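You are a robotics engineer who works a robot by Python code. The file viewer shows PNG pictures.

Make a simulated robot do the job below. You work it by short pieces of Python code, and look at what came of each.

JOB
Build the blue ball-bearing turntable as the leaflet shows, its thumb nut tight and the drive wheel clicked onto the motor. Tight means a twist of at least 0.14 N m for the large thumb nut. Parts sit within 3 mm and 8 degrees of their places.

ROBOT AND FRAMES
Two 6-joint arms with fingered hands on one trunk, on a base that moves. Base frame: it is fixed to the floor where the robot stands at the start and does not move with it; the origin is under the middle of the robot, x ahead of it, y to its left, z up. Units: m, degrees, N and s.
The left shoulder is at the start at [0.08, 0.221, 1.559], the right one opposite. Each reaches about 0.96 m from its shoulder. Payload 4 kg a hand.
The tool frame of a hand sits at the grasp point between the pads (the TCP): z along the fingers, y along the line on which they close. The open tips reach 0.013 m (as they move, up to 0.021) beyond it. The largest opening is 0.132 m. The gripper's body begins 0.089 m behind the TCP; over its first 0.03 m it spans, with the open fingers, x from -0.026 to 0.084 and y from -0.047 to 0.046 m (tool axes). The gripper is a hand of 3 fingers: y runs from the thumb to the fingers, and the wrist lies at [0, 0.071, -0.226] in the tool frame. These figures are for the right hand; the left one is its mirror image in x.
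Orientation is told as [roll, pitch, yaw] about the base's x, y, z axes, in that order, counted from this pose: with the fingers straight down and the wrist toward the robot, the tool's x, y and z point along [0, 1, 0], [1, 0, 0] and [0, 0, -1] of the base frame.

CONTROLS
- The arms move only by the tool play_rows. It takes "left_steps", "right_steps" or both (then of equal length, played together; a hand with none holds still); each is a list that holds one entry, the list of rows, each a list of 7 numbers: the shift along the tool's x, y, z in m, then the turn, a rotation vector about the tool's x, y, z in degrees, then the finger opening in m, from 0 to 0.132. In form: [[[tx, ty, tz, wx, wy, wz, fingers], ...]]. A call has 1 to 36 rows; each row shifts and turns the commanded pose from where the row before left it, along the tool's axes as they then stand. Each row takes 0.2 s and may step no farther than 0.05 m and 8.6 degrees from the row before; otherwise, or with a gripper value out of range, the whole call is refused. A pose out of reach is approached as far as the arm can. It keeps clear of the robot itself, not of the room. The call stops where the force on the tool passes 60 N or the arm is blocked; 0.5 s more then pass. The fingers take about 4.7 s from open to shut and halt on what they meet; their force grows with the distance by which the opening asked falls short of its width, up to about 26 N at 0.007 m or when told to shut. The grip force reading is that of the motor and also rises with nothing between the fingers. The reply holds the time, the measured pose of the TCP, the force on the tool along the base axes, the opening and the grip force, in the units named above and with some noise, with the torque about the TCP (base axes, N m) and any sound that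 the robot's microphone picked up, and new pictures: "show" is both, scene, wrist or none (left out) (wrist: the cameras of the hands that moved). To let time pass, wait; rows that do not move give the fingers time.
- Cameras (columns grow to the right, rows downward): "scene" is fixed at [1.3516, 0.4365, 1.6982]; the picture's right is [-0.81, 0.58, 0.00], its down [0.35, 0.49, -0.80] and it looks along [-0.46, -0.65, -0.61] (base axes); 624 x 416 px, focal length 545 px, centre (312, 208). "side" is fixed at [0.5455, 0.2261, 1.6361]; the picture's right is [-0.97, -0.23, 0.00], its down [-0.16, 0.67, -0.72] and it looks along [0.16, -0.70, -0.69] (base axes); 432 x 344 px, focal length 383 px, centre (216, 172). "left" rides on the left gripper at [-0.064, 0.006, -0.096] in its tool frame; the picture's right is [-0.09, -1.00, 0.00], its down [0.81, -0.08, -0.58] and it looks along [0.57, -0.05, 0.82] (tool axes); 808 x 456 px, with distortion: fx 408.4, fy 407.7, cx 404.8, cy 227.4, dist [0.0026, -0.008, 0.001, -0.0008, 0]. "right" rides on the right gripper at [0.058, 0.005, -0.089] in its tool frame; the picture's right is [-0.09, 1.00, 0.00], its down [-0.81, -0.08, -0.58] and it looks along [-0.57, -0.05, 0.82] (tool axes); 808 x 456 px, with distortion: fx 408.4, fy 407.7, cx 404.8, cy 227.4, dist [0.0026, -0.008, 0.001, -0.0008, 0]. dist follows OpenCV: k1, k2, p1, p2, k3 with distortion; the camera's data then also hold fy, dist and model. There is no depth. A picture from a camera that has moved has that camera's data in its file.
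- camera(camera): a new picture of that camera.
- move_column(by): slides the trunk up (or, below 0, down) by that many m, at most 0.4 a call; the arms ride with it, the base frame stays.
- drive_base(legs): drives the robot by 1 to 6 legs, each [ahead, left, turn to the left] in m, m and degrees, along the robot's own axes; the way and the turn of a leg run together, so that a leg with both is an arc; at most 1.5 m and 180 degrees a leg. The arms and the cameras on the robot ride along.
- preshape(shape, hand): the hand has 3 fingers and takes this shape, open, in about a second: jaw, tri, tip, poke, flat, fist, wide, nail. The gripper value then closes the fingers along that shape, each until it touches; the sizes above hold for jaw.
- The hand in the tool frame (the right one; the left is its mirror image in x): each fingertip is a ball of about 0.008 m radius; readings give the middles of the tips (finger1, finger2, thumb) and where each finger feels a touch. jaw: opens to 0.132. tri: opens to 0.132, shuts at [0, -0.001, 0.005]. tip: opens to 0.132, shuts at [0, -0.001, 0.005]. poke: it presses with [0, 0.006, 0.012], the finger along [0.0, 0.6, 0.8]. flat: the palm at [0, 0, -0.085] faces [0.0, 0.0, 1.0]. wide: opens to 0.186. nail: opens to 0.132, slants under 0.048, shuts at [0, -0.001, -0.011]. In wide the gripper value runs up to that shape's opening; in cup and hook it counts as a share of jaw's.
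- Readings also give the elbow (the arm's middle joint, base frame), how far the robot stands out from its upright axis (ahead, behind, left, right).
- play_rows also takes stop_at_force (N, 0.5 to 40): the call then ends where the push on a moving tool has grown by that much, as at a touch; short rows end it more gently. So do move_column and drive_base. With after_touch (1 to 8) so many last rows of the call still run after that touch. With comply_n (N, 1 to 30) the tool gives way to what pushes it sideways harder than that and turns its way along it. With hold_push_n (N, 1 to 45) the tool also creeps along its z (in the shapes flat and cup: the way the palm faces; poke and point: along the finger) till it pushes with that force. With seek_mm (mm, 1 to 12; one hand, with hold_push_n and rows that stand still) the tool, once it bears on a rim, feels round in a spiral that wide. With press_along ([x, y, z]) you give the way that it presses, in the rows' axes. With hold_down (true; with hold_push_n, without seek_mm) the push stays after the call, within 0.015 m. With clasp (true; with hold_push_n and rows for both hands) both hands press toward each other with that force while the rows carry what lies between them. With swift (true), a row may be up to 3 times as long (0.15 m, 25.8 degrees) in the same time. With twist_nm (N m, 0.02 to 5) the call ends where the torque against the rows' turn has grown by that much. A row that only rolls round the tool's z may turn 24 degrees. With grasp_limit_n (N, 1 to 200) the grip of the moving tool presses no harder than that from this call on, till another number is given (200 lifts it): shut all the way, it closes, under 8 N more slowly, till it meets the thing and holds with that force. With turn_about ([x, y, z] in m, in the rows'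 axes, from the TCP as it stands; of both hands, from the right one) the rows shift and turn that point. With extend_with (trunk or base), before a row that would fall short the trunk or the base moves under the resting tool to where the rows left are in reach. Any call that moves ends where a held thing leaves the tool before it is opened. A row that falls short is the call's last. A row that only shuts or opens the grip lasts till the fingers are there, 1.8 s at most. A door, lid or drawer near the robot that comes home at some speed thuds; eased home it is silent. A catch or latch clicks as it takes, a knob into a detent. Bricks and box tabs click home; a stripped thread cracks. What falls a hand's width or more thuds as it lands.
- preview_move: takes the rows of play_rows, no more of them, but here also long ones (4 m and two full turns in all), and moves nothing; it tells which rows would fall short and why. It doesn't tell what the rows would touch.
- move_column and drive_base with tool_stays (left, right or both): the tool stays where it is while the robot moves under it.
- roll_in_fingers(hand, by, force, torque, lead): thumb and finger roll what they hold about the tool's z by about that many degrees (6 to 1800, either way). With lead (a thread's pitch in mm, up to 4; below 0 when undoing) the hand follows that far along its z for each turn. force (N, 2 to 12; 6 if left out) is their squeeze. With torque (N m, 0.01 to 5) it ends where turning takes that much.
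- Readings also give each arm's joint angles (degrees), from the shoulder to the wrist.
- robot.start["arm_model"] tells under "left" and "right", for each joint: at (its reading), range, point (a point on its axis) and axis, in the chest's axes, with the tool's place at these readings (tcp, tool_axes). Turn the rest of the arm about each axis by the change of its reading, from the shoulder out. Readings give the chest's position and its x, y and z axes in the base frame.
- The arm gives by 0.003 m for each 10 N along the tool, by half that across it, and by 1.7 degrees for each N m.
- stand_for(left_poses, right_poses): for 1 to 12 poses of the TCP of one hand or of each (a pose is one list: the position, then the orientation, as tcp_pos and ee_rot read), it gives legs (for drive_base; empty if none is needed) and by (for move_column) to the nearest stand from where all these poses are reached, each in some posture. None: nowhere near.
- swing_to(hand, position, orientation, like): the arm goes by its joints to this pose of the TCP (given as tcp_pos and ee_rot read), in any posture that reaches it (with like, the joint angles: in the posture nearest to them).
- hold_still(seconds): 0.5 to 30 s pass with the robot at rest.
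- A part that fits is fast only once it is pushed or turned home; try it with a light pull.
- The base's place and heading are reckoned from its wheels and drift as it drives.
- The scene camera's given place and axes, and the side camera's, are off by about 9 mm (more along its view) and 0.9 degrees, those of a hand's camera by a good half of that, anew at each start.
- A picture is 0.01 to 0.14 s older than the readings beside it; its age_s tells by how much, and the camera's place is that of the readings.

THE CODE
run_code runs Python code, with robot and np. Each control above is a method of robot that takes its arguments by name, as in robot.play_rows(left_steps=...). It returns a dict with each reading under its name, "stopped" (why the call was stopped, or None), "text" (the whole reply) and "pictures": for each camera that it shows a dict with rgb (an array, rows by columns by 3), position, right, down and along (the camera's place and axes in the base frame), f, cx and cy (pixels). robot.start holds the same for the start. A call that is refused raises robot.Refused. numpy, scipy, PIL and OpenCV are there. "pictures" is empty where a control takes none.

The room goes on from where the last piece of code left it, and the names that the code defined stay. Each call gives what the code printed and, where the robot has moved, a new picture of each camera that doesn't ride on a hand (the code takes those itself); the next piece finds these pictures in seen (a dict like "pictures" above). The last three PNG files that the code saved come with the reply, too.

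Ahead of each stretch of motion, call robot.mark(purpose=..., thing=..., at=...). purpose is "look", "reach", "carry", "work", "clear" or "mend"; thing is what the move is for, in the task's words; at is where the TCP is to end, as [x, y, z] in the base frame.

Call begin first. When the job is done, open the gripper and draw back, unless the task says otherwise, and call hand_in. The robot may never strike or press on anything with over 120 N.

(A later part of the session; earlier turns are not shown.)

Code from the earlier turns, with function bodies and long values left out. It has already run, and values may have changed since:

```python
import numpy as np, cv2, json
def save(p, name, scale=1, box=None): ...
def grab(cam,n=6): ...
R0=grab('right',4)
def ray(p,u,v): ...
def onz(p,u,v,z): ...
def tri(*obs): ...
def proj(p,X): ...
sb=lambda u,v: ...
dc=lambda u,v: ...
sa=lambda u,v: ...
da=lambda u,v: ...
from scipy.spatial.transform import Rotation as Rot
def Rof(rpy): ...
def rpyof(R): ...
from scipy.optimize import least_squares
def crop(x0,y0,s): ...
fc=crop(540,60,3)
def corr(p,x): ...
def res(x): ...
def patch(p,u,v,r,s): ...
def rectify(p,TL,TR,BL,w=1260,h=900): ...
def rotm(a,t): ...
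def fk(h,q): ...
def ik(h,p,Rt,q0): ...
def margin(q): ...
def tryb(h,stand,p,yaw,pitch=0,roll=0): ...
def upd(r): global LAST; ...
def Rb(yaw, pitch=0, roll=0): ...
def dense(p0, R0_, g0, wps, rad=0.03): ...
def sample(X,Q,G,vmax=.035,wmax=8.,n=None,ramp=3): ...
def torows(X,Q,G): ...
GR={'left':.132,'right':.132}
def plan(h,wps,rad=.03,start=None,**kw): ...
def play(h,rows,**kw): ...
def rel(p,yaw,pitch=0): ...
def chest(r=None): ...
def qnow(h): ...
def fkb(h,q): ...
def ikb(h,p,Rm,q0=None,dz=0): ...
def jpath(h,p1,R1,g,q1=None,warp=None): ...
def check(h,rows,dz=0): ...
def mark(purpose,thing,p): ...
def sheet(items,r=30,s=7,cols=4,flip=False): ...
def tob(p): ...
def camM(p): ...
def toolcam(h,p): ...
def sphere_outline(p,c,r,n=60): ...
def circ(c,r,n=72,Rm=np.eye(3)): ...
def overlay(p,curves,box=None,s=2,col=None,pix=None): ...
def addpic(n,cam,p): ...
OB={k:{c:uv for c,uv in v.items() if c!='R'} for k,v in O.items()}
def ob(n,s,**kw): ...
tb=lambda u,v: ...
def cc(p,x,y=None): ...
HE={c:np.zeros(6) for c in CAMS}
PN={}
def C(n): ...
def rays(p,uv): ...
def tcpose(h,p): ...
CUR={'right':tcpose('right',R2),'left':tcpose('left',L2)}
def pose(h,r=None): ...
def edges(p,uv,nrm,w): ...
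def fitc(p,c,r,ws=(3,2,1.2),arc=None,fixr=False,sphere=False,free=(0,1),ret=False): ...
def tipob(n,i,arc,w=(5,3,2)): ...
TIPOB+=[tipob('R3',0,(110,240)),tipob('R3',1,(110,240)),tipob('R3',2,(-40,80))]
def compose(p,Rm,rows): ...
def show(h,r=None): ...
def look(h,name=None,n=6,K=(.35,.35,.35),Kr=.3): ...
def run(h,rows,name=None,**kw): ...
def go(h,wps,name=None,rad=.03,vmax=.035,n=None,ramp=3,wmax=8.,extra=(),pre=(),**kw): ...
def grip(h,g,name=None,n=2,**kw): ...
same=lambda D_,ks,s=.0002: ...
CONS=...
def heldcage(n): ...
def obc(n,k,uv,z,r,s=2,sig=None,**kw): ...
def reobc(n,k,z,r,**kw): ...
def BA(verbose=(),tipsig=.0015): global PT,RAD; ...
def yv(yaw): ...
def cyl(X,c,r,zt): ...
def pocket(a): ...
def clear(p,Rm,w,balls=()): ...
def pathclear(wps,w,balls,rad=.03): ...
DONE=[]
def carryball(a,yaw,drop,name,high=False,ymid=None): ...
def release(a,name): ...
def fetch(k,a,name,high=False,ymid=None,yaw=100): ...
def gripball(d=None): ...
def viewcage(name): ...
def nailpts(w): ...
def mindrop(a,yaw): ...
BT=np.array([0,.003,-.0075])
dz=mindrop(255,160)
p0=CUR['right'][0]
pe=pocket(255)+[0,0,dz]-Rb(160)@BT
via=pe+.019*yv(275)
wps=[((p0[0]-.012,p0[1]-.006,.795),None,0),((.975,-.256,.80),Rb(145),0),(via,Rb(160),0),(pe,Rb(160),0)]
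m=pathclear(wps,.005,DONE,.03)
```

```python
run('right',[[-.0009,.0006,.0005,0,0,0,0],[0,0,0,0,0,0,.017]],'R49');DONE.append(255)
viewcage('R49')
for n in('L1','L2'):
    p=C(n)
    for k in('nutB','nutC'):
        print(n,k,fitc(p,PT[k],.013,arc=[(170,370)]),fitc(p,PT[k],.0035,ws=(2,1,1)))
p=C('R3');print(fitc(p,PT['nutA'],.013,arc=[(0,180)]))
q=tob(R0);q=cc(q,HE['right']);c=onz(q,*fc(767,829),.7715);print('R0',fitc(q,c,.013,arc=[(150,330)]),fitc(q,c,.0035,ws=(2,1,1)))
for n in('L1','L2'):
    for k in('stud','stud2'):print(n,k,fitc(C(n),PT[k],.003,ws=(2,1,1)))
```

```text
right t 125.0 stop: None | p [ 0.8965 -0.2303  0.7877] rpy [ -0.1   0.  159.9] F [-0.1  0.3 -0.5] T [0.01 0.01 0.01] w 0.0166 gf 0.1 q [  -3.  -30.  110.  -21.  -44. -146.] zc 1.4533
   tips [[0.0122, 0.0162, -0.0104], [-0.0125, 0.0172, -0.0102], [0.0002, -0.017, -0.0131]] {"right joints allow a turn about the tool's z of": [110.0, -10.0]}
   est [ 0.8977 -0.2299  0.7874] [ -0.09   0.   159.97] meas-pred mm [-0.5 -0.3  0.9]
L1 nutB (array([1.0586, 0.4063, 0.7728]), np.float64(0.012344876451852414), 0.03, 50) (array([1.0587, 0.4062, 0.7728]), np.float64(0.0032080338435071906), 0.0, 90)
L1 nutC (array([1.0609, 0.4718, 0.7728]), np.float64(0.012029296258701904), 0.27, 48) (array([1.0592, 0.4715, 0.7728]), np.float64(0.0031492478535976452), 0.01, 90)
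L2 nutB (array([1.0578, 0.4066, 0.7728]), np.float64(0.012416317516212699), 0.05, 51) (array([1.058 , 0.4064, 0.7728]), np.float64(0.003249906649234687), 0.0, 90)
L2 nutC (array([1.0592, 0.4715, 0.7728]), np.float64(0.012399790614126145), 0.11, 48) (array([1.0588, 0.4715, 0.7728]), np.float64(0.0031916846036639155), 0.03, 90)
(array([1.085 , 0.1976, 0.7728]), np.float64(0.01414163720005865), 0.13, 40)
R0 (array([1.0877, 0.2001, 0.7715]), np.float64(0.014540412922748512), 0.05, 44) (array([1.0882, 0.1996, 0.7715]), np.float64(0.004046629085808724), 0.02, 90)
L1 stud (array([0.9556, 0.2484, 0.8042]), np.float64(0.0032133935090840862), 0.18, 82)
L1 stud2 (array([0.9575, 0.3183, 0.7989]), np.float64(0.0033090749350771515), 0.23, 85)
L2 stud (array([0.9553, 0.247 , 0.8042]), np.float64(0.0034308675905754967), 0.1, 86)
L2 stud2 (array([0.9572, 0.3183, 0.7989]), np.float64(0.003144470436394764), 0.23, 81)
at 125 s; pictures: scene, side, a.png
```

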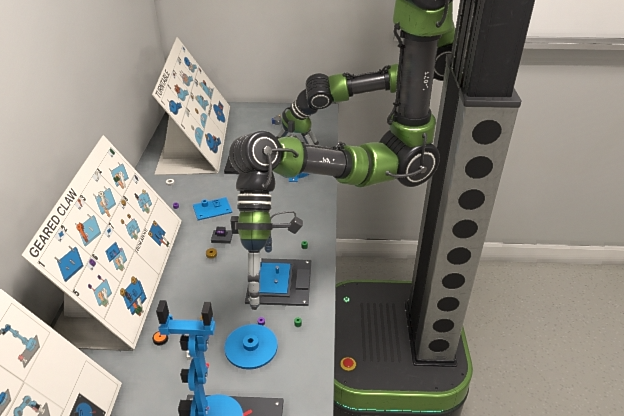

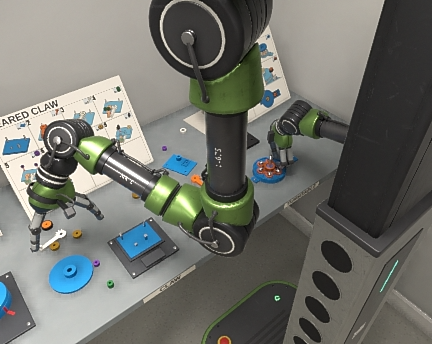

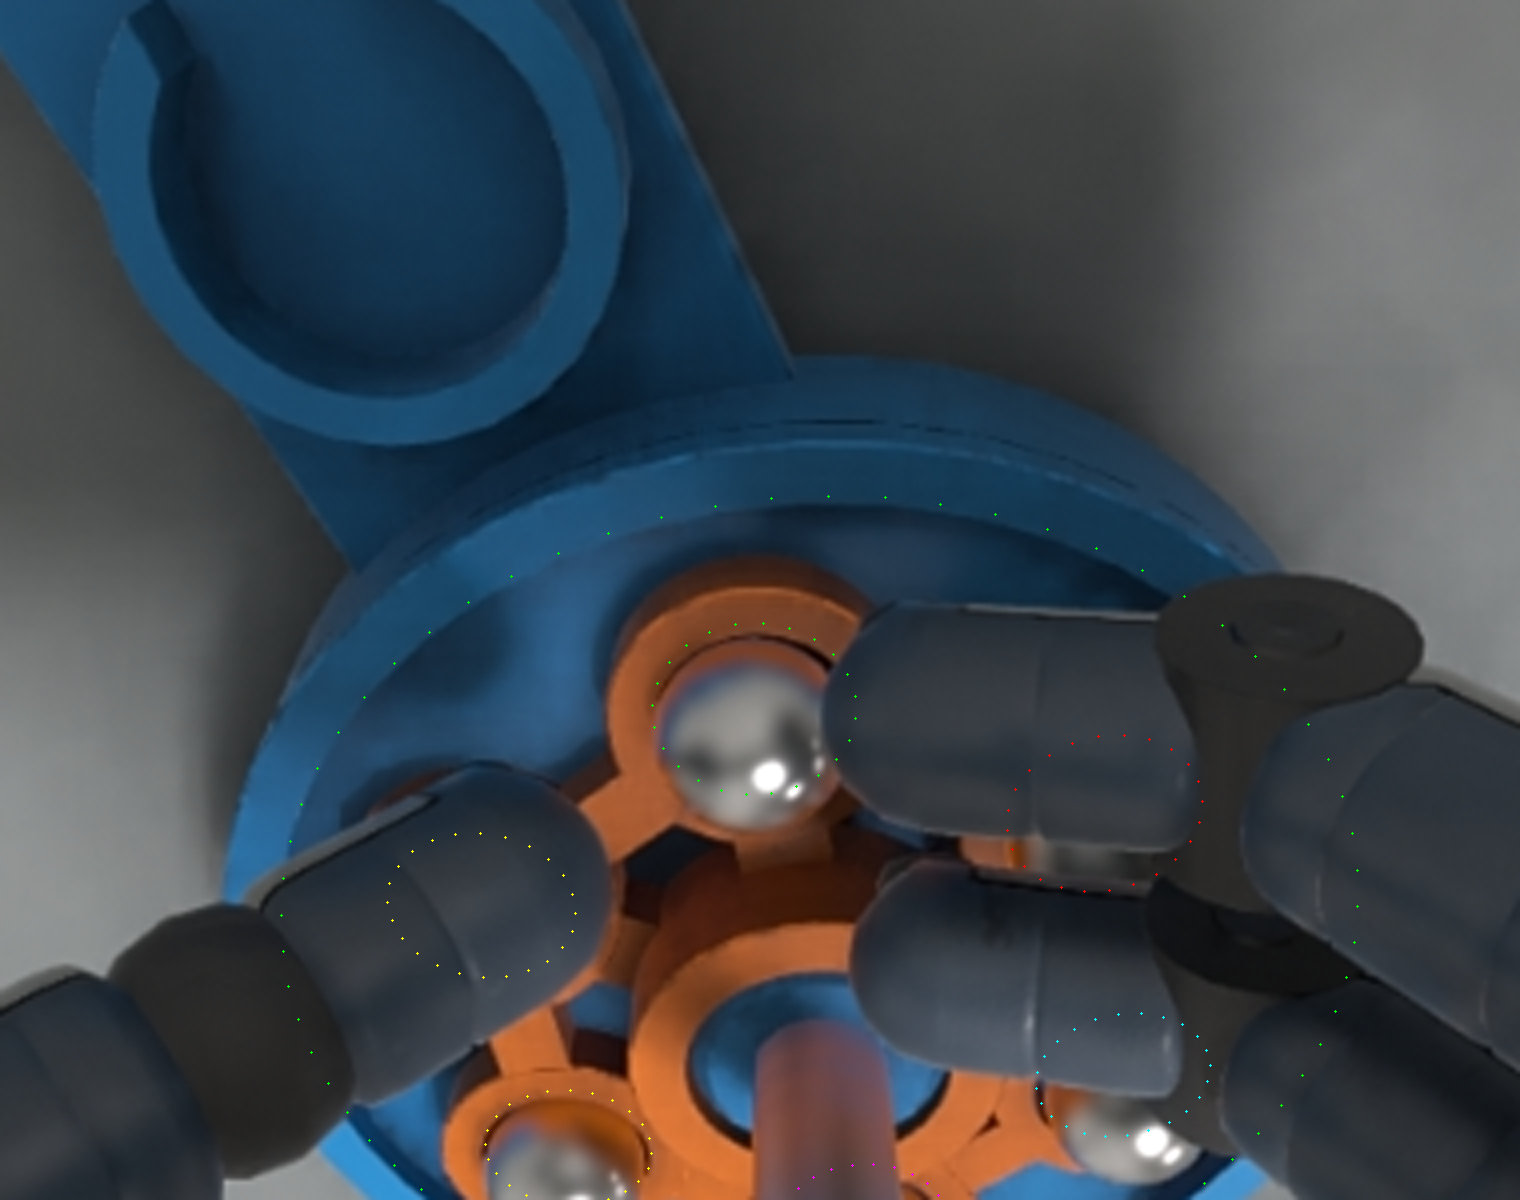

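```python
def go2(wL,wR,nL=None,nR=None,n=None,radL=.03,radR=.03,vmax=.035,**kw):
    if n is None:n=max(len(plan('left',wL,radL,vmax=vmax)),len(plan('right',wR,radR,vmax=vmax)))
    a=plan('left',wL,radL,n=n,vmax=vmax);b=plan('right',wR,radR,n=n,vmax=vmax)
    t=robot.preview_move(left_steps=[a],right_steps=[b])['text']
    if 'every row is in reach' not in t: check('left',a);check('right',b);raise Exception(t)
    r=upd(robot.play_rows(left_steps=[a],right_steps=[b],**kw))
    for h,rows,nm in(('left',a,nL),('right',b,nR)):
        GR[h]=rows[-1][6];CUR[h]=compose(*CUR[h],rows);show(h);look(h,nm)
    return r
look('left')
p0=CUR['right'][0];wR=[(p0+.03*yv(265)+[0,0,.018],Rb(157),.017),((.955,-.465,.84),Rb(100),.03)]
pathclear(wR,.017,DONE,.02)
c=PT['platter'];mark('reach','platter',(c[0],c[1],.784))
go2([((c[0],c[1],.815),Rb(-100),.048)],wR,'L3','R50')
save(overlay(C('L3'),[circ(PT['platter'],.0063)]),'a.png');save(overlay(C('R50'),[circ(PT['shaft'],.0025)]),'b.png')
```

```text
est [0.9278 0.4388 0.9476] [  0.17  -0.03 -89.33] meas-pred mm [-0.2 -0.3 -0.4]
clearance {'post': np.float64(0.0084), 'hub': np.float64(0.0024), 'plate': np.float64(0.0101), 'ball': np.float64(0.0051)}
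left 12 margins [24, 25, 28, 31, 34, 37, 39, 42, 45, 48, 48, 48] end [0.9517 0.4717 0.815 ] [   0.    0. -100.] [  31.   -6.   96.  -32.  -65. -124.]
right 12 margins [24, 20, 17, 20, 23, 27, 30, 34, 39, 42, 44, 45] end [ 0.955 -0.465  0.84 ] [  0.   0. 100.] [  32.   -6.  100.  -31.  -68. -127.]
Traceback (most recent call last):
  File "code64", line 15, in <module>
    go2([((c[0],c[1],.815),Rb(-100),.048)],wR,'L3','R50')
    ~~~^^^^^^^^^^^^^^^^^^^^^^^^^^^^^^^^^^^^^^^^^^^^^^^^^^
  File "code64", line 6, in go2
    if 'every row is in reach' not in t: check('left',a);check('right',b);raise Exception(t)
                                                                          ^^^^^^^^^^^^^^^^^^
Exception: right hand would fall short: row 5, 6, 7, 8 (row 5: the arm would meet the robot's body; short by 0.017 m and 5.0 degrees; another posture of the arm reaches the last pose; with extend_with the robot looks for a place from which the rows are in reach)
left fingertips at the last pose, as now bent (base frame): [[0.975, -0.26, 0.81], [0.991, -0.278, 0.81], [1.094, -0.17, 0.811]]
right fingertips at the last pose, as now bent (base frame): [[0.457, -0.938, 0.851], [0.479, -0.949, 0.85], [0.452, -0.973, 0.852]]
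at 125 s; pictures: scene, side
```

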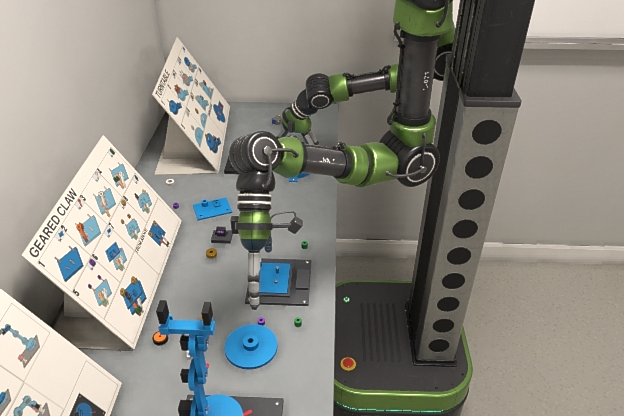

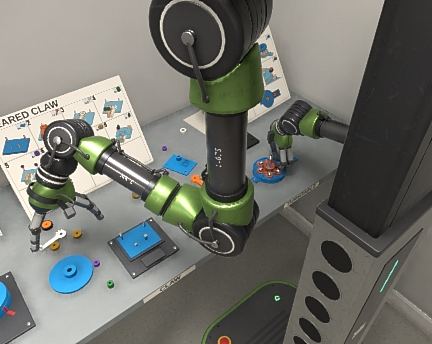

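```python
wR=[(p0+.028*yv(285)+[0,0,.016],Rb(157),.017),((.975,-.33,.825),Rb(130),.022),((.975,-.465,.84),Rb(95),.03)]
pathclear(wR,.017,DONE,.06)
go2([((c[0],c[1],.815),Rb(-100),.048)],wR,'L3','R50',radR=.06,n=14)
save(overlay(C('L3'),[circ(PT['platter'],.0063)]),'a.png');save(overlay(C('R50'),[circ(PT['shaft'],.0025)]),'b.png')
```

```text
clearance {'post': np.float64(0.0084), 'hub': np.float64(0.0024), 'plate': np.float64(0.0101), 'ball': np.float64(0.0051)}
left t 128.2 stop: None | p [0.9508 0.4703 0.8145] rpy [  -0.4   -0.4 -100.2] F [ 0.8 -0.   0.5] T [ 0.02 -0.01  0.02] w 0.0463 gf 0.0 q [  31.   -7.   97.  -32.  -65. -125.] zc 1.4531
   tips [[-0.0123, 0.0318, 0.0054], [0.0123, 0.0314, 0.0048], [-0.0002, -0.0316, 0.0037]] {"left joints allow a turn about the tool's z of": [30.0, -80.0], "right joints allow a turn about the tool's z of": [70.0, -40.0]}
   est [0.9515 0.4714 0.8149] [  -0.1    -0.11 -100.03] meas-pred mm [-0.7 -0.9 -0.4]
right t 128.2 stop: None | p [ 0.9754 -0.4661  0.8395] rpy [-0.3  0.  95. ] F [-0.3  0.4  0. ] T [-0.03  0.   -0.04] w 0.0287 gf 0.0 q [  30.   -4.   98.  -34.  -72. -121.] zc 1.4531
   tips [[0.0126, 0.0234, -0.0101], [-0.0116, 0.0235, -0.0108], [0.0007, -0.0241, -0.0116]] {"left joints allow a turn about the tool's z of": [30.0, -80.0], "right joints allow a turn about the tool's z of": [70.0, -40.0]}
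   est [ 0.9754 -0.4654  0.8397] [-0.06 -0.   95.01] meas-pred mm [ 1.2 -1.  -0.8]
at 128 s; pictures: scene, side, a.png, b.png
```

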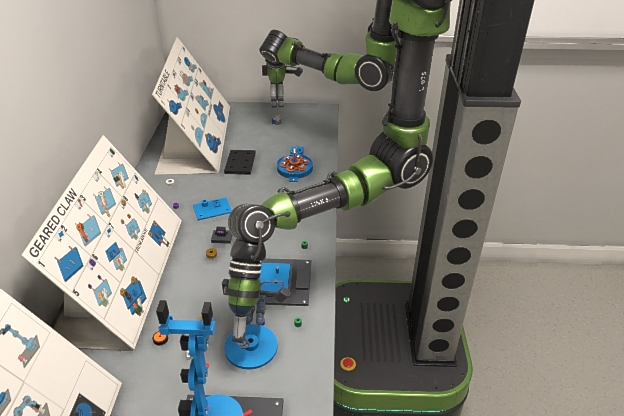

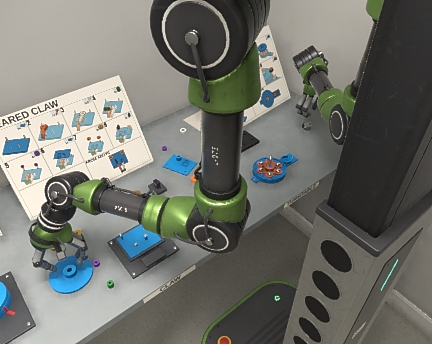

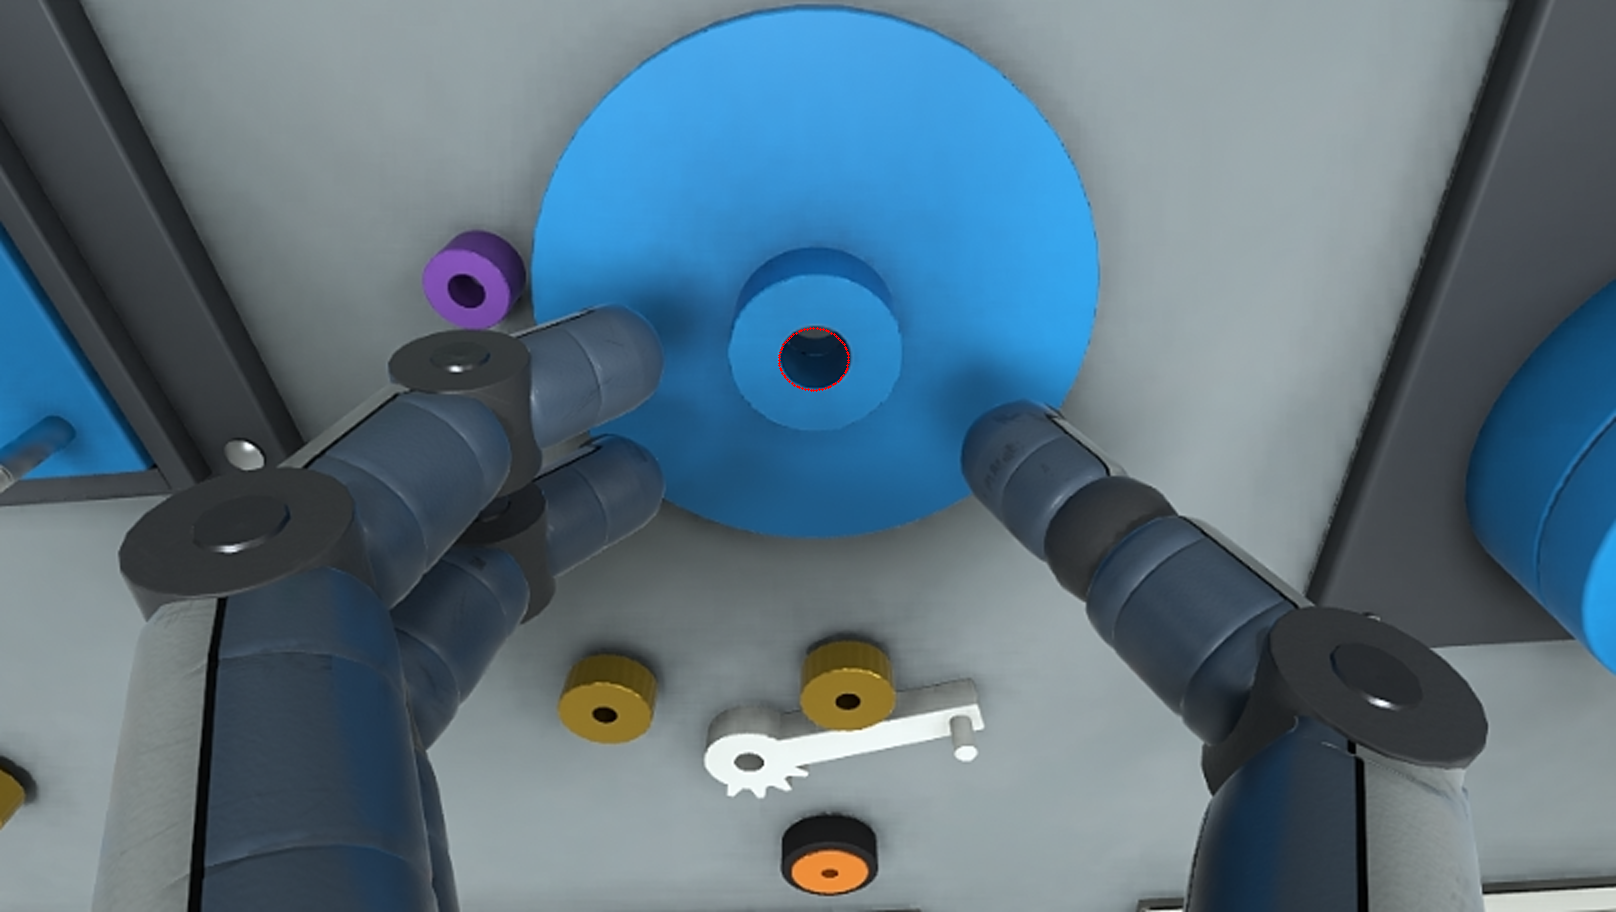

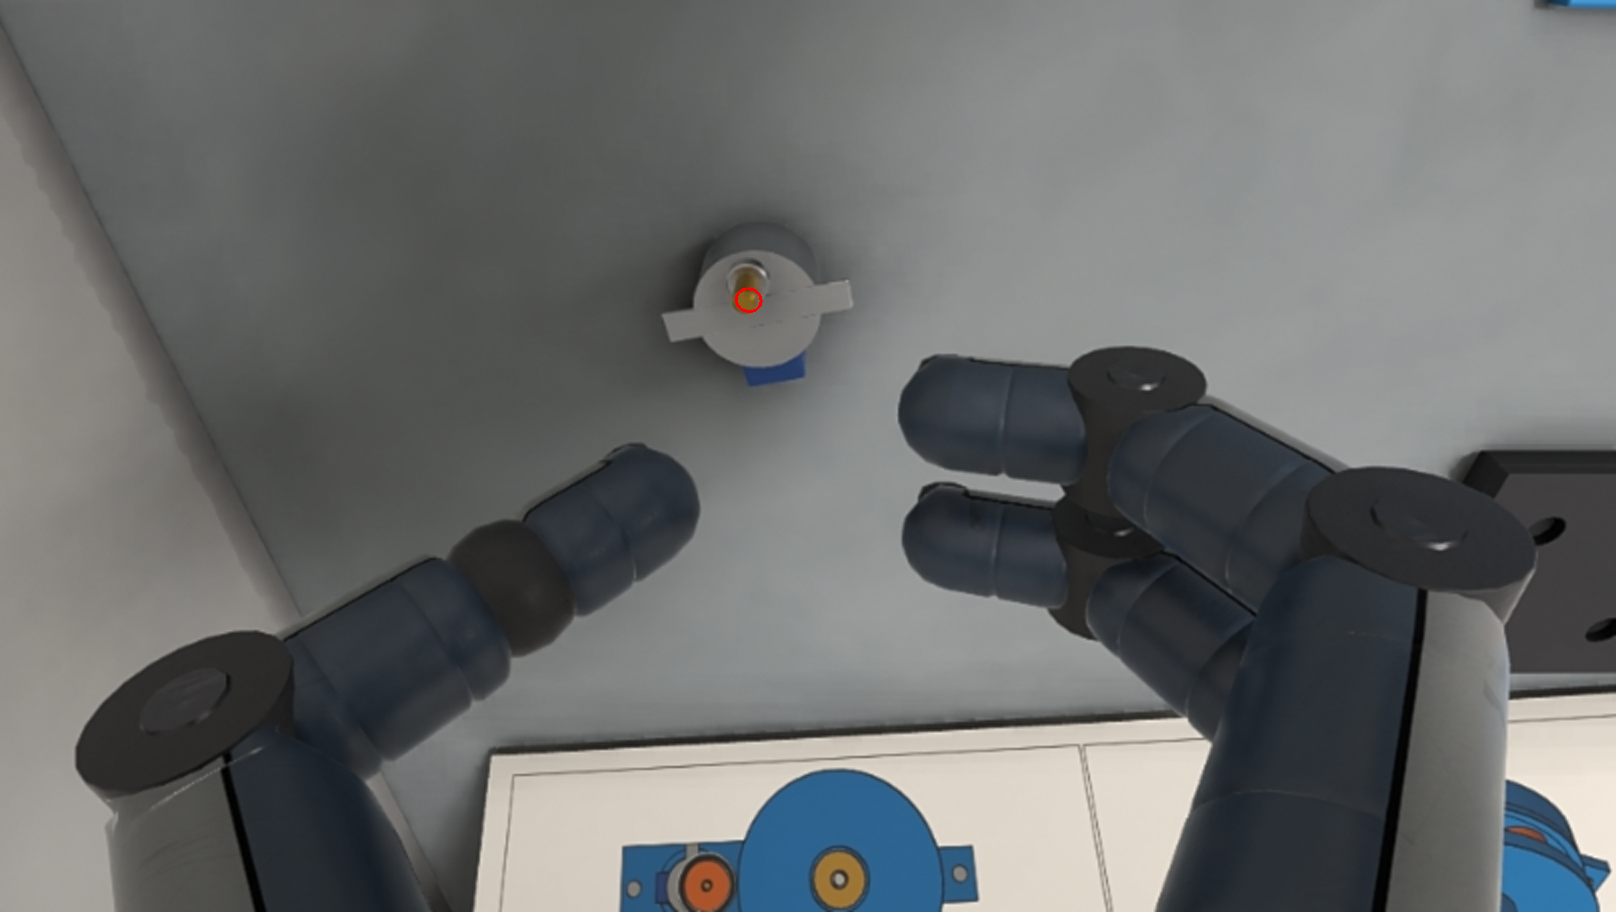

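```python
for n in('L1','L2','L3'):
    obc(n,'platter',PT['platter'],0,.0063,sig=.4)
    obc(n,'phub',PT['platter'],0,.0157,arc=[(160,380)])
    obc(n,'pdisc',[*PT['platter'][:2],.767],0,.056,ws=(6,3,1),arc=[(165,185),(240,305),(335,375)])
    for k in('nutB','nutC'):obc(n,k,PT[k],0,.0032,sig=.5)
    obc(n,'purple',PT['purple'],0,.0033,sig=.5)
    obc(n,'wheel',PT['wheel'],0,.0127,sig=.4)
ob('L3',2,scr4=(243,455),wj=(749,762))
TIPOB+=[tipob('L3',0,(-60,70)),tipob('L3',1,(-60,70)),tipob('L3',2,(100,220))]
CONS+=[lambda D_:(D_['platter']-D_['phub'])/.0001,lambda D_:(D_['platter']-D_['pdisc'])[:2]/.0001]
CONS[8]=lambda D_:same(D_,['nutB','nutC'])
for n,arc in(('R12',[(-20,30),(200,235)]),('R18',[(-20,30),(200,235)]),('R43',[(150,240)])):
    obc(n,'post',PT['post'],0,.003,ws=(7,4,2,1));obc(n,'rim',PT['rim'],0,.0501,arc=arc,fixr=True,ws=(5,3,1)) if n!='R43' else None
BA(('platter','phub','pdisc','wheel','nutA','nutB','post','rim','seat','washer','leafBL','clBL'))
p=C('L3');save(overlay(p,[circ(PT['platter'],RAD['platter']),circ(PT['phub'],RAD['phub']),circ(PT['pdisc'],RAD['pdisc']),circ(PT['wheel'],RAD['wheel'],20)],(200,0,600,456),3),'a.png')
p=C('R43');print(fitc(p,[*PT['post'][:2],.8165],.006,ws=(8,4,2,1),arc=[(0,180)],free=(2,)))
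```

```text
L1 platter [0.9522 0.472  0.782 ] 6.31 0.03 90
L1 phub [0.9522 0.4719 0.782 ] 15.74 0.06 54
L1 pdisc [0.9525 0.4721 0.767 ] 54.9 0.0 31
L1 nutB [1.0588 0.4063 0.7728] 3.15 0.05 90
L1 nutC [1.0592 0.4715 0.7728] 3.06 0.03 90
L1 purple [0.9379 0.4075 0.7715] 3.35 0.01 90
L1 wheel [1.1463 0.46   0.7715] 12.54 0.02 90
L2 platter [0.9518 0.4719 0.782 ] 6.35 0.06 90
L2 phub [0.9517 0.4719 0.782 ] 15.73 0.1 56
L2 pdisc [0.9521 0.4722 0.767 ] 54.71 0.06 31
L2 nutB [1.058  0.4064 0.7728] 3.2 0.01 90
L2 nutC [1.0588 0.4715 0.7728] 3.19 0.08 90
L2 purple [0.9374 0.4078 0.7715] 3.35 0.03 90
L2 wheel [1.1455 0.46   0.7715] 12.51 0.02 90
L3 platter [0.9513 0.472  0.782 ] 6.38 0.03 90
L3 phub [0.9514 0.4721 0.782 ] 15.63 0.12 56
L3 pdisc [0.9521 0.4722 0.767 ] 54.82 0.0 30
L3 nutB [1.0585 0.4062 0.7728] 3.25 0.04 90
L3 nutC [1.0594 0.4715 0.7728] 3.28 0.02 90
L3 purple [0.937  0.4085 0.7715] 3.36 0.11 90
L3 wheel [1.1467 0.4602 0.7715] 12.67 0.08 90
L3 tip 0 [-0.0123  0.0318  0.0054] [ 0.349  -1.0136  0.    ] 0.24 33
L3 tip 1 [0.0123 0.0314 0.0048] [-1.8445 -0.5163  0.    ] 0.12 33
L3 tip 2 [-0.0002 -0.0316  0.0037] [-0.958  1.025  0.   ] 0.17 31
R12 post [ 0.9036 -0.1993  0.8312] 3.02 0.09 85
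R12 rim [ 0.9036 -0.1992  0.7762] 50.1 0.04 19
R18 post [ 0.9028 -0.2     0.8312] 3.08 0.06 80
R18 rim [ 0.9034 -0.1995  0.7762] 50.1 0.28 19
R43 post [ 0.9022 -0.1992  0.8312] 3.0 0.09 84
L1 outliers [('purple', array([ 0.6, -0.2]))]
R18 outliers [('rim', array([-0.6, -1.2]))]
L3 outliers [('wj', array([ 1.2, -4.2]))]
right [  1.8  -3.3 -21.9  -2.5  -1.5   4.1] sd [0.5 0.6 1.1 2.3 2.1 2. ]
left [-0.7 -3.6 -5.7  4.2  3.3 12. ] sd [0.6 0.7 1.4 3.5 3.3 2.8]
cost 89.6 last pose corr L3 [ 0.3 -0.1 -0.2 -0.1  0.2  0.1]
nutA [1.085  0.1981 0.7728] [1.1 1.1 1.5] 0
wheel [1.1461 0.46   0.7715] [1.4 1.  1.6] 12.59
platter [0.9523 0.472  0.7807] [1.1 0.7 1.4] 6.41
washer [ 1.2653 -0.1071  0.7658] [1.7 1.1 1.7] 0
leafBL [ 1.1335 -0.1617  0.7615] [1.4 0.8 1.5] 0
post [ 0.9031 -0.1988  0.8316] [0.6 0.5 1.1] 3.02
nutB [1.0582 0.4063 0.773 ] [1.1 0.8 1.4] 3.21
clBL [1.1965 0.491  0.7615] [2.3 1.4 1.6] 0
rim [ 0.9034 -0.1986  0.7761] [0.6 0.5 1.2] 50.15
seat [ 0.9027 -0.2782  0.7731] [0.7 0.6 1.3] 14.64
phub [0.9522 0.472  0.7807] [1.1 0.7 1.4] 15.77
pdisc [0.9524 0.4721 0.7665] [1.1 0.7 1.4] 54.89
(array([ 0.9031, -0.1988,  0.8183]), np.float64(0.006085786632348635), 0.07, 45)
at 128 s; pictures: a.png
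```

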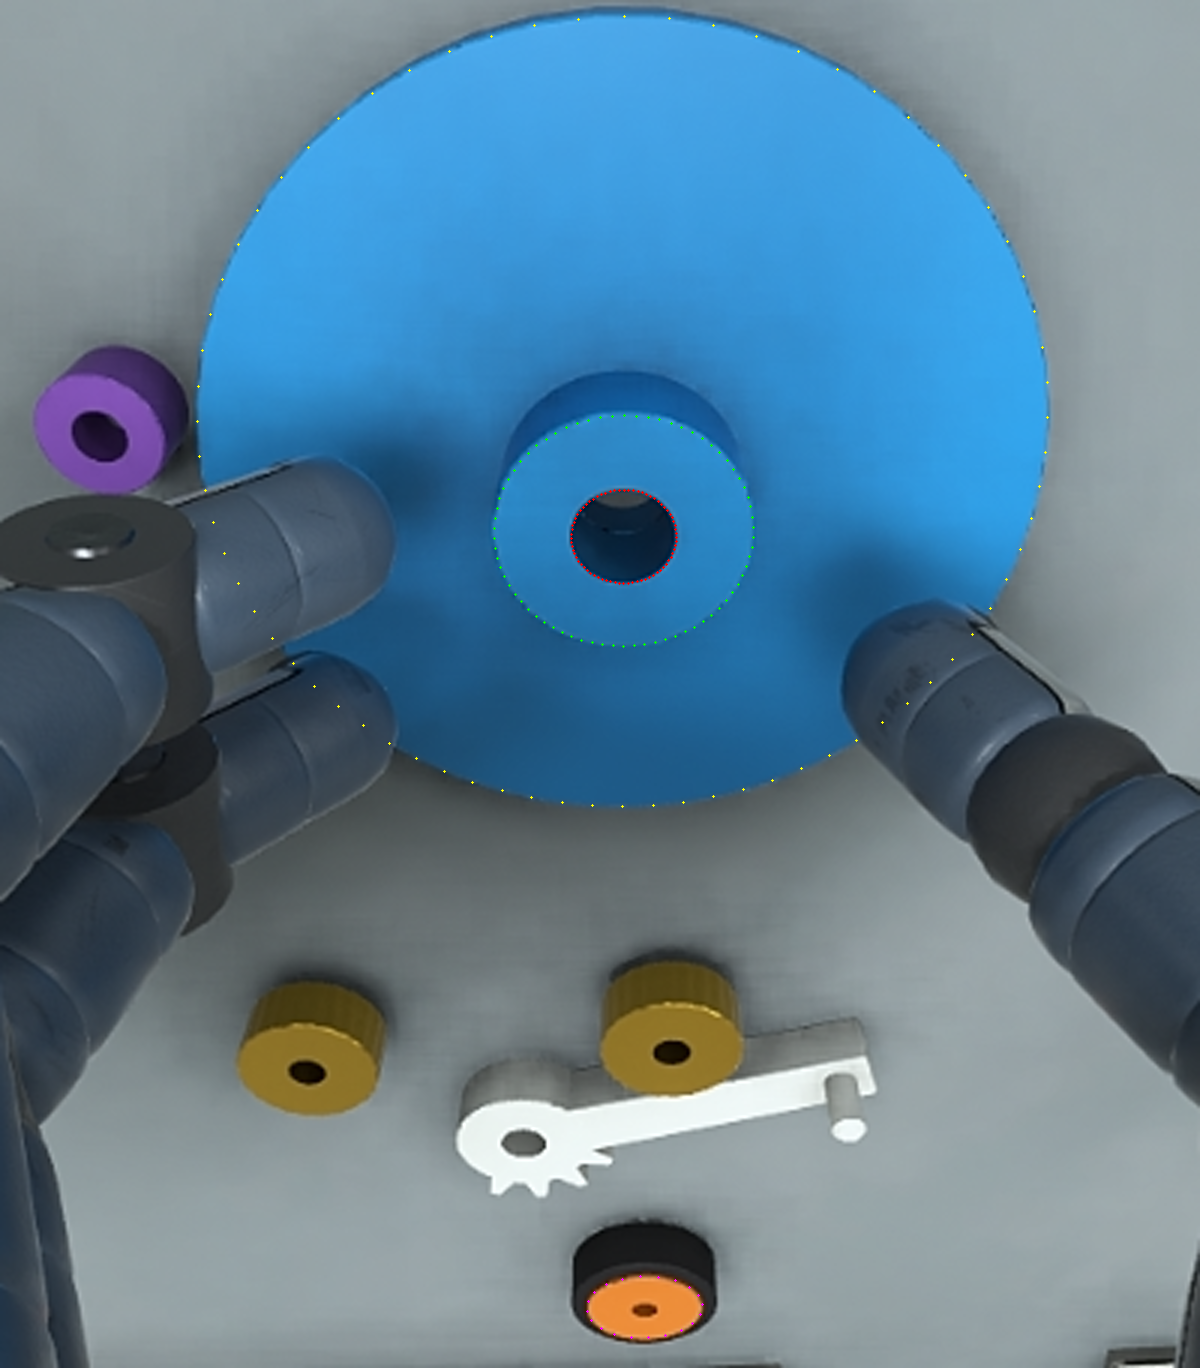

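```python
OB['wj'].pop('L3')
g=PT['platter']-.001*yv(-100)-PN['L3'][:3]
go('left',[((g[0],g[1],.7822),Rb(-100),.04)],'L4',vmax=.008,ramp=3)
grip('left',0,'L5',n=2,grasp_limit_n=12)
save(np.hstack([overlay(C(n),[circ(PT['platter'],RAD['platter'],24),circ(PT['phub'],RAD['phub'],36),circ(PT['pdisc'],RAD['pdisc'])],(220,10,600,330),2) for n in('L4','L5')]),'a.png')
```

```text
left t 130.3 stop: None | p [0.9518 0.4721 0.7821] rpy [   0.     0.3 -100. ] F [-0.4  0.3  0.4] T [-0.03 -0.04 -0.01] w 0.041 gf 0.1 q [  32.   -6.   91.  -34.  -60. -121.] zc 1.4531
   tips [[-0.012, 0.0278, 0.0052], [0.0116, 0.0275, 0.005], [0.0005, -0.0284, 0.0038]] {"left joints allow a turn about the tool's z of": [30.0, -100.0]}
   est [0.9518 0.4729 0.7822] [  0.     0.07 -99.99] meas-pred mm [-1.  -0.3 -0. ]
left t 131.7 stop: None | p [0.9517 0.4721 0.782 ] rpy [   0.     0.2 -100.1] F [-1.  1.  0.] T [-0.01  0.   -0.05] w 0.0258 gf 11.8 q [  32.   -6.   91.  -34.  -60. -121.] zc 1.4531
   tips [[-0.0117, 0.0214, 0.0051], [0.0124, 0.0208, 0.0055], [-0.0004, -0.019, 0.0031]] {'left_mean force': [0.13, -0.2, 0.26], 'left_touch': [[-0.0079, 0.016, 0.0045], [0.0086, 0.0156, 0.0051], [-0.0007, -0.0123, 0.0038]], 'right_mean force': [0.02, 0.02, 0.07], "left joints allow a turn about the tool's z of": [30.0, -100.0]}
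   est [0.9515 0.4728 0.7822] [   0.01    0.1  -100.  ] meas-pred mm [-0.8 -0.3 -0.1]
at 132 s; pictures: scene, side, a.png
```

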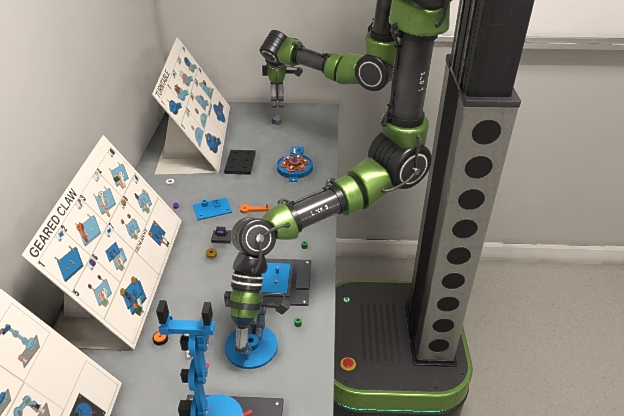

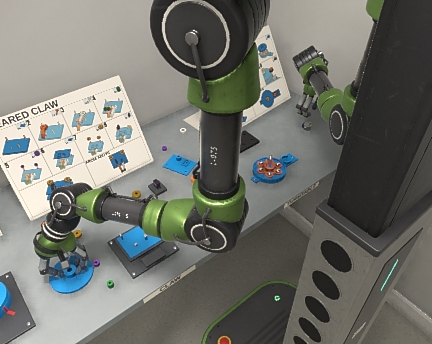

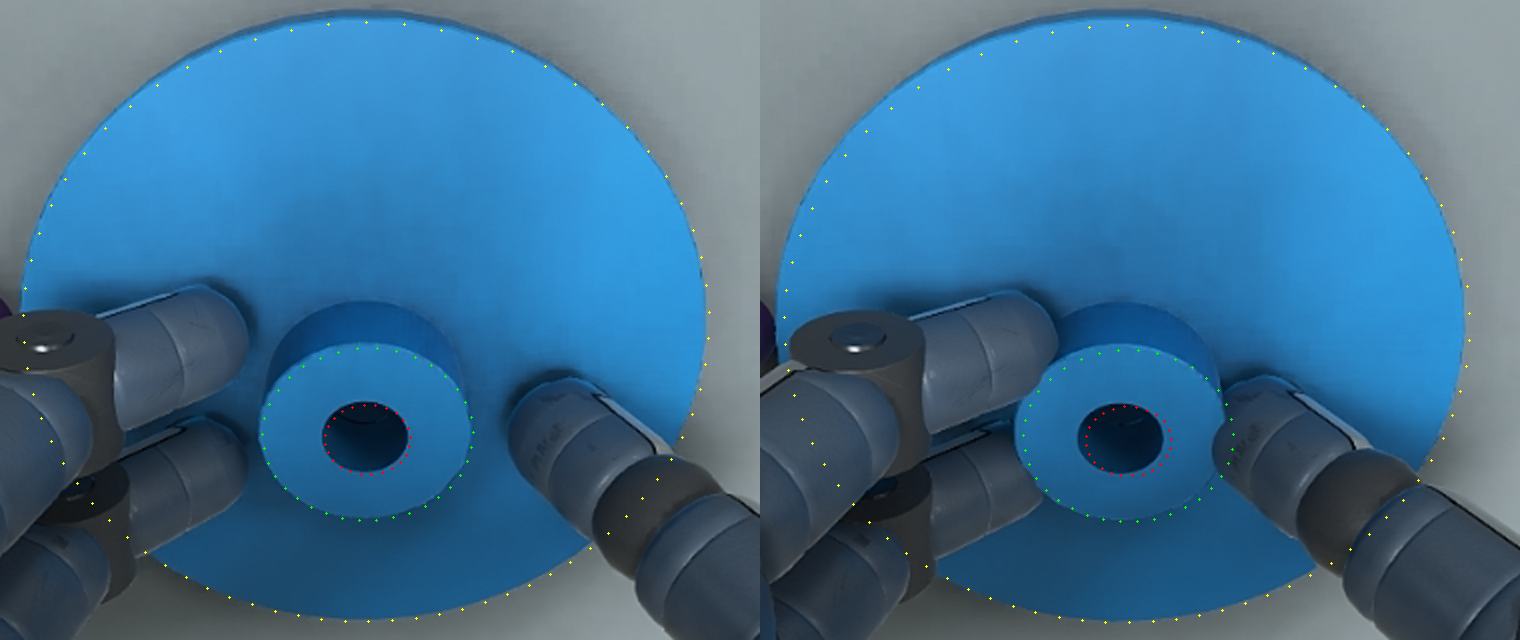

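```python
obc('L4','platter',PT['platter'],0,.0064,sig=.4,ws=(4,2,1));obc('L4','phub',PT['platter'],0,.0157,arc=[(160,380)],ws=(4,2,1));obc('L4','pdisc',PT['pdisc'],0,.0549,ws=(6,3,1),arc=[(150,168),(230,305),(345,385)])
p0=CUR['left'][0];g=PT['post']-.002*yv(-150)
mark('carry','platter',(g[0],g[1],.812))
go('left',[((p0[0],p0[1],.878),None,0),((.95,.13,.878),Rb(-128),0),((g[0],g[1]+.012,.878),Rb(-150),0),((g[0],g[1],.864),Rb(-150),0)],'L6',rad=.06,vmax=.04,ramp=5)
save(overlay(C('L6'),[circ(PT['post'],.003,20),circ(PT['rim'],.0501),circ(PT['seat'],.01464,30),PT['bscrew'],PT['bscrew2']]),'a.png')
```

```text
L4 platter [0.9517 0.4715 0.7807] 6.43 0.02 90
L4 phub [0.9516 0.4716 0.7807] 15.81 0.09 57
L4 pdisc [0.9518 0.4716 0.7665] 54.74 0.04 33
left t 137.9 stop: None | p [ 0.9042 -0.1976  0.8635] rpy [   0.    -0.1 -149.8] F [-0.5 -0.  -1.5] T [-0.03 -0.01 -0.01] w 0.0256 gf 12.4 q [-68.  18.  76. -40. -97. -86.] zc 1.4544
   tips [[-0.0117, 0.0214, 0.0051], [0.0124, 0.0208, 0.0055], [-0.0004, -0.019, 0.0031]] {'left_touch': [[-0.008, 0.0154, 0.0047], [0.0088, 0.016, 0.0048], [-0.0011, -0.0127, 0.0041]], "left joints allow a turn about the tool's z of": [80.0, -10.0]}
   est [ 0.9046 -0.1976  0.8641] [  -0.02   -0.02 -149.95] meas-pred mm [-0.4  0.6  0.2]
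at 138 s; pictures: scene, side, a.png
```

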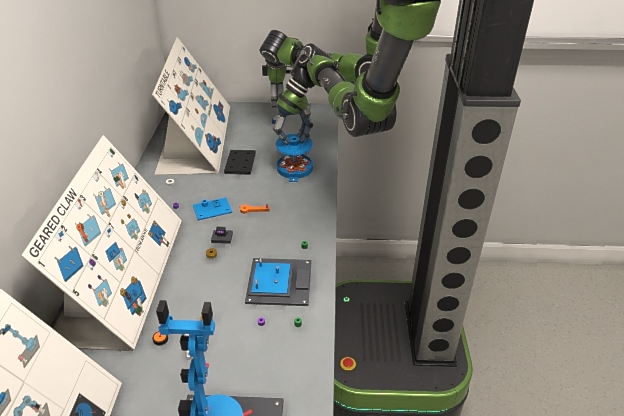

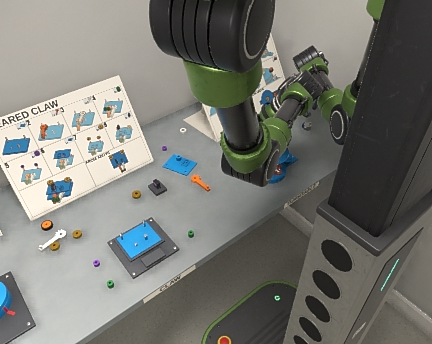

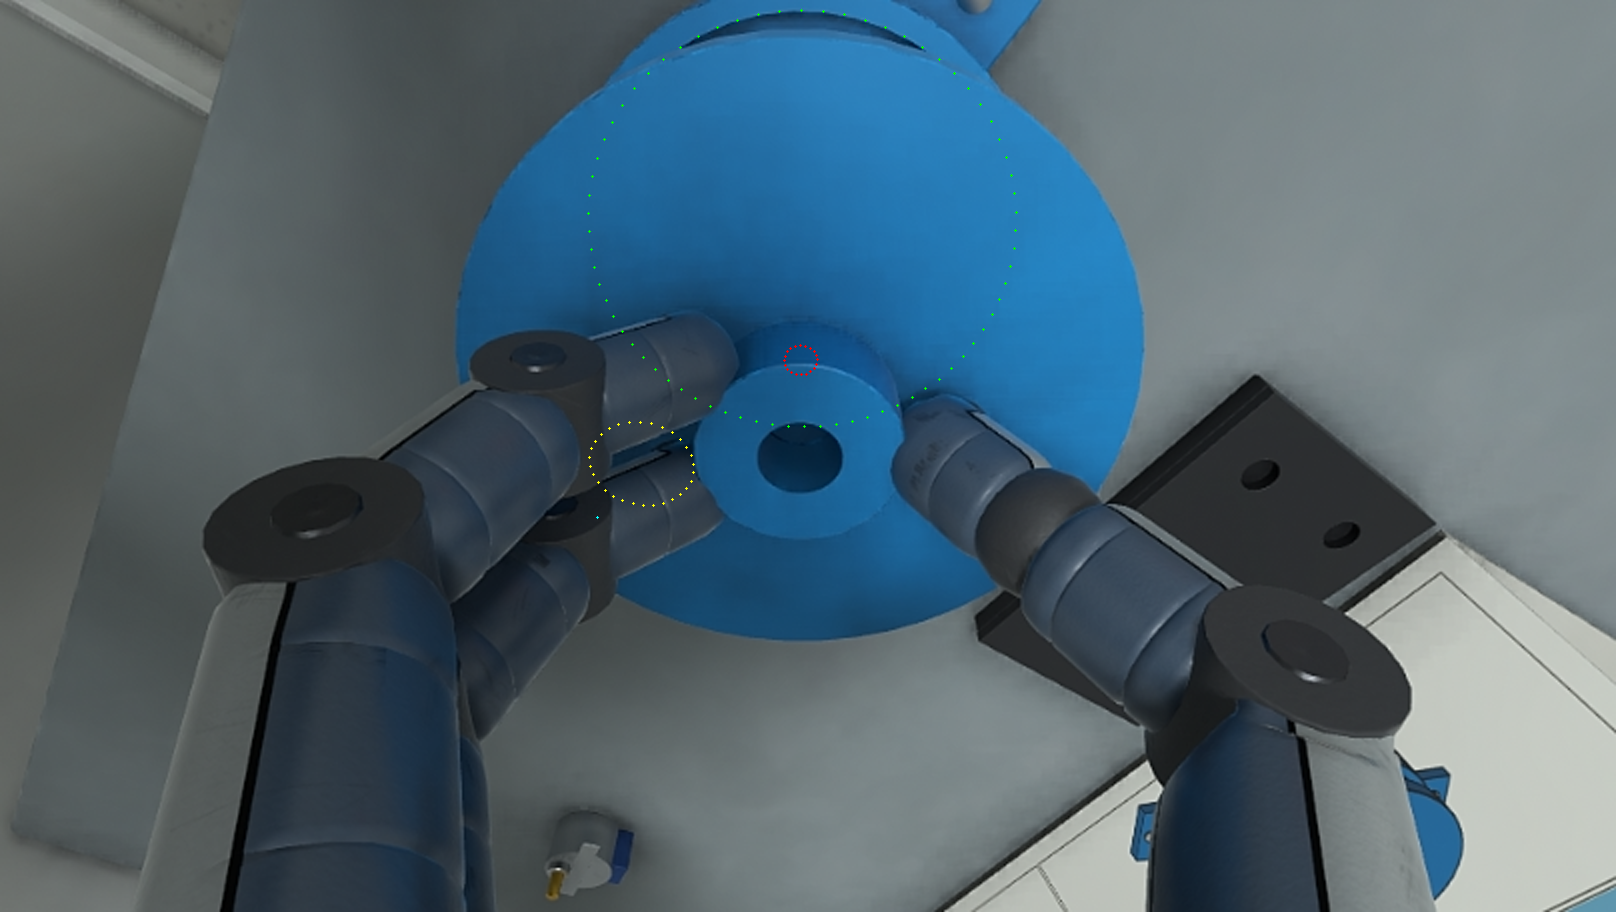

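```python
obc('L6','rim',PT['rim'],0,.05015,arc=[(60,120)],fixr=True)
ob('L6',2,shaft=(552,896),leafBL=(1449,539));ob('R50',2,shaft=(746,301))
BA(('platter','pdisc','post','rim','seat','shaft'))
def fitrig(p,c,parts,ws=(4,2,1.2),tilt=True,zsig=None):
    # parts: (dz,r,arc); returns centre and axis
    c0=np.array(c,float);x=np.zeros(5);n=90
    def gen(x,dz,r):
        Rm=Rot.from_rotvec([x[3]*.01,x[4]*.01,0]).as_matrix();return circ(c0+x[:3]*1e-3+Rm[:,2]*dz,r,n,Rm)
    for w in ws:
        Es=[]
        for dz,r,arc in parts:
            X=gen(x,dz,r);uv=proj(p,X);tg=np.roll(uv,-1,0)-np.roll(uv,1,0);nr=np.c_[tg[:,1],-tg[:,0]];nr/=np.linalg.norm(nr,axis=1)[:,None]
            E,ok=edges(p,uv,nr,w)
            if arc:
                d=uv-proj(p,X.mean(0));a=np.degrees(np.arctan2(-d[:,1],d[:,0]));ok&=np.any([((a-lo)%360)<=(hi-lo) for lo,hi in arc],0)
            Es.append((E,nr,ok))
        f=lambda x:np.concatenate([((proj(p,gen(x,dz,r))-E)*nr).sum(1)[ok] for (dz,r,_),(E,nr,ok) in zip(parts,Es)])
        g=lambda x:np.concatenate([(lambda e,s:np.sign(e)*s*np.sqrt(np.log1p((e/s)**2)))(f(x),max(.3,w/5)),x[3:]*(.01 if tilt else 100),[x[2]*(1/zsig if zsig else 0)]])
        x=least_squares(g,x).x
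    ax=Rot.from_rotvec([x[3]*.01,x[4]*.01,0]).as_matrix()[:,2]
    print('rig',c0+x[:3]*1e-3,'axis tilt deg',np.degrees(ax[:2]).round(2),'res',np.median(np.abs(f(x))).round(2))
    return c0+x[:3]*1e-3,ax,[gen(x,dz,r) for dz,r,_ in parts]
PP=[(0,RAD['platter'],None),(0,RAD['phub'],[(40,320)]),(PT['pdisc'][2]-PT['platter'][2],RAD['pdisc'],[(150,168),(230,305),(345,385)])]
fitrig(C('L4'),PT['platter'],PP)
p=C('L6');c,ax,cs=fitrig(p,onz(p,400,229,.8626),PP);bot=c-ax*.02;print('need',PT['post']-bot)
save(overlay(p,cs,(200,0,600,340),3),'a.png')
```

```text
L6 rim [ 0.9034 -0.1989  0.7761] 50.15 0.1 15
right [  2.1  -2.9 -22.9   0.5  -4.3   3.7] sd [0.4 0.6 1.  2.1 1.7 1.7]
left [-0.3 -2.9 -5.9  7.6  0.5  9.7] sd [0.5 0.6 1.1 3.  2.5 2.1]
cost 56.2 last pose corr L6 [-0.2 -0.   0.1 -0.7  0.9  0.4]
platter [0.9519 0.4716 0.7808] [0.8 0.6 1.2] 6.44
post [ 0.9025 -0.1988  0.8325] [0.5 0.4 1. ] 3.03
shaft [ 0.9715 -0.4776  0.7911] [1.  0.9 1.6] 0
rim [ 0.9027 -0.1988  0.7771] [0.5 0.4 1.1] 50.21
seat [ 0.9019 -0.2784  0.7743] [0.6 0.5 1.2] 14.64
pdisc [0.9519 0.4717 0.7668] [0.9 0.6 1.2] 54.9
rig [0.9519 0.4717 0.7807] axis tilt deg [0.17 0.15] res 0.06
rig [ 0.9029 -0.199   0.863 ] axis tilt deg [ 0.08 -0.18] res 0.07
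need [-0.0004  0.0001 -0.0105]
at 138 s; pictures: a.png
```

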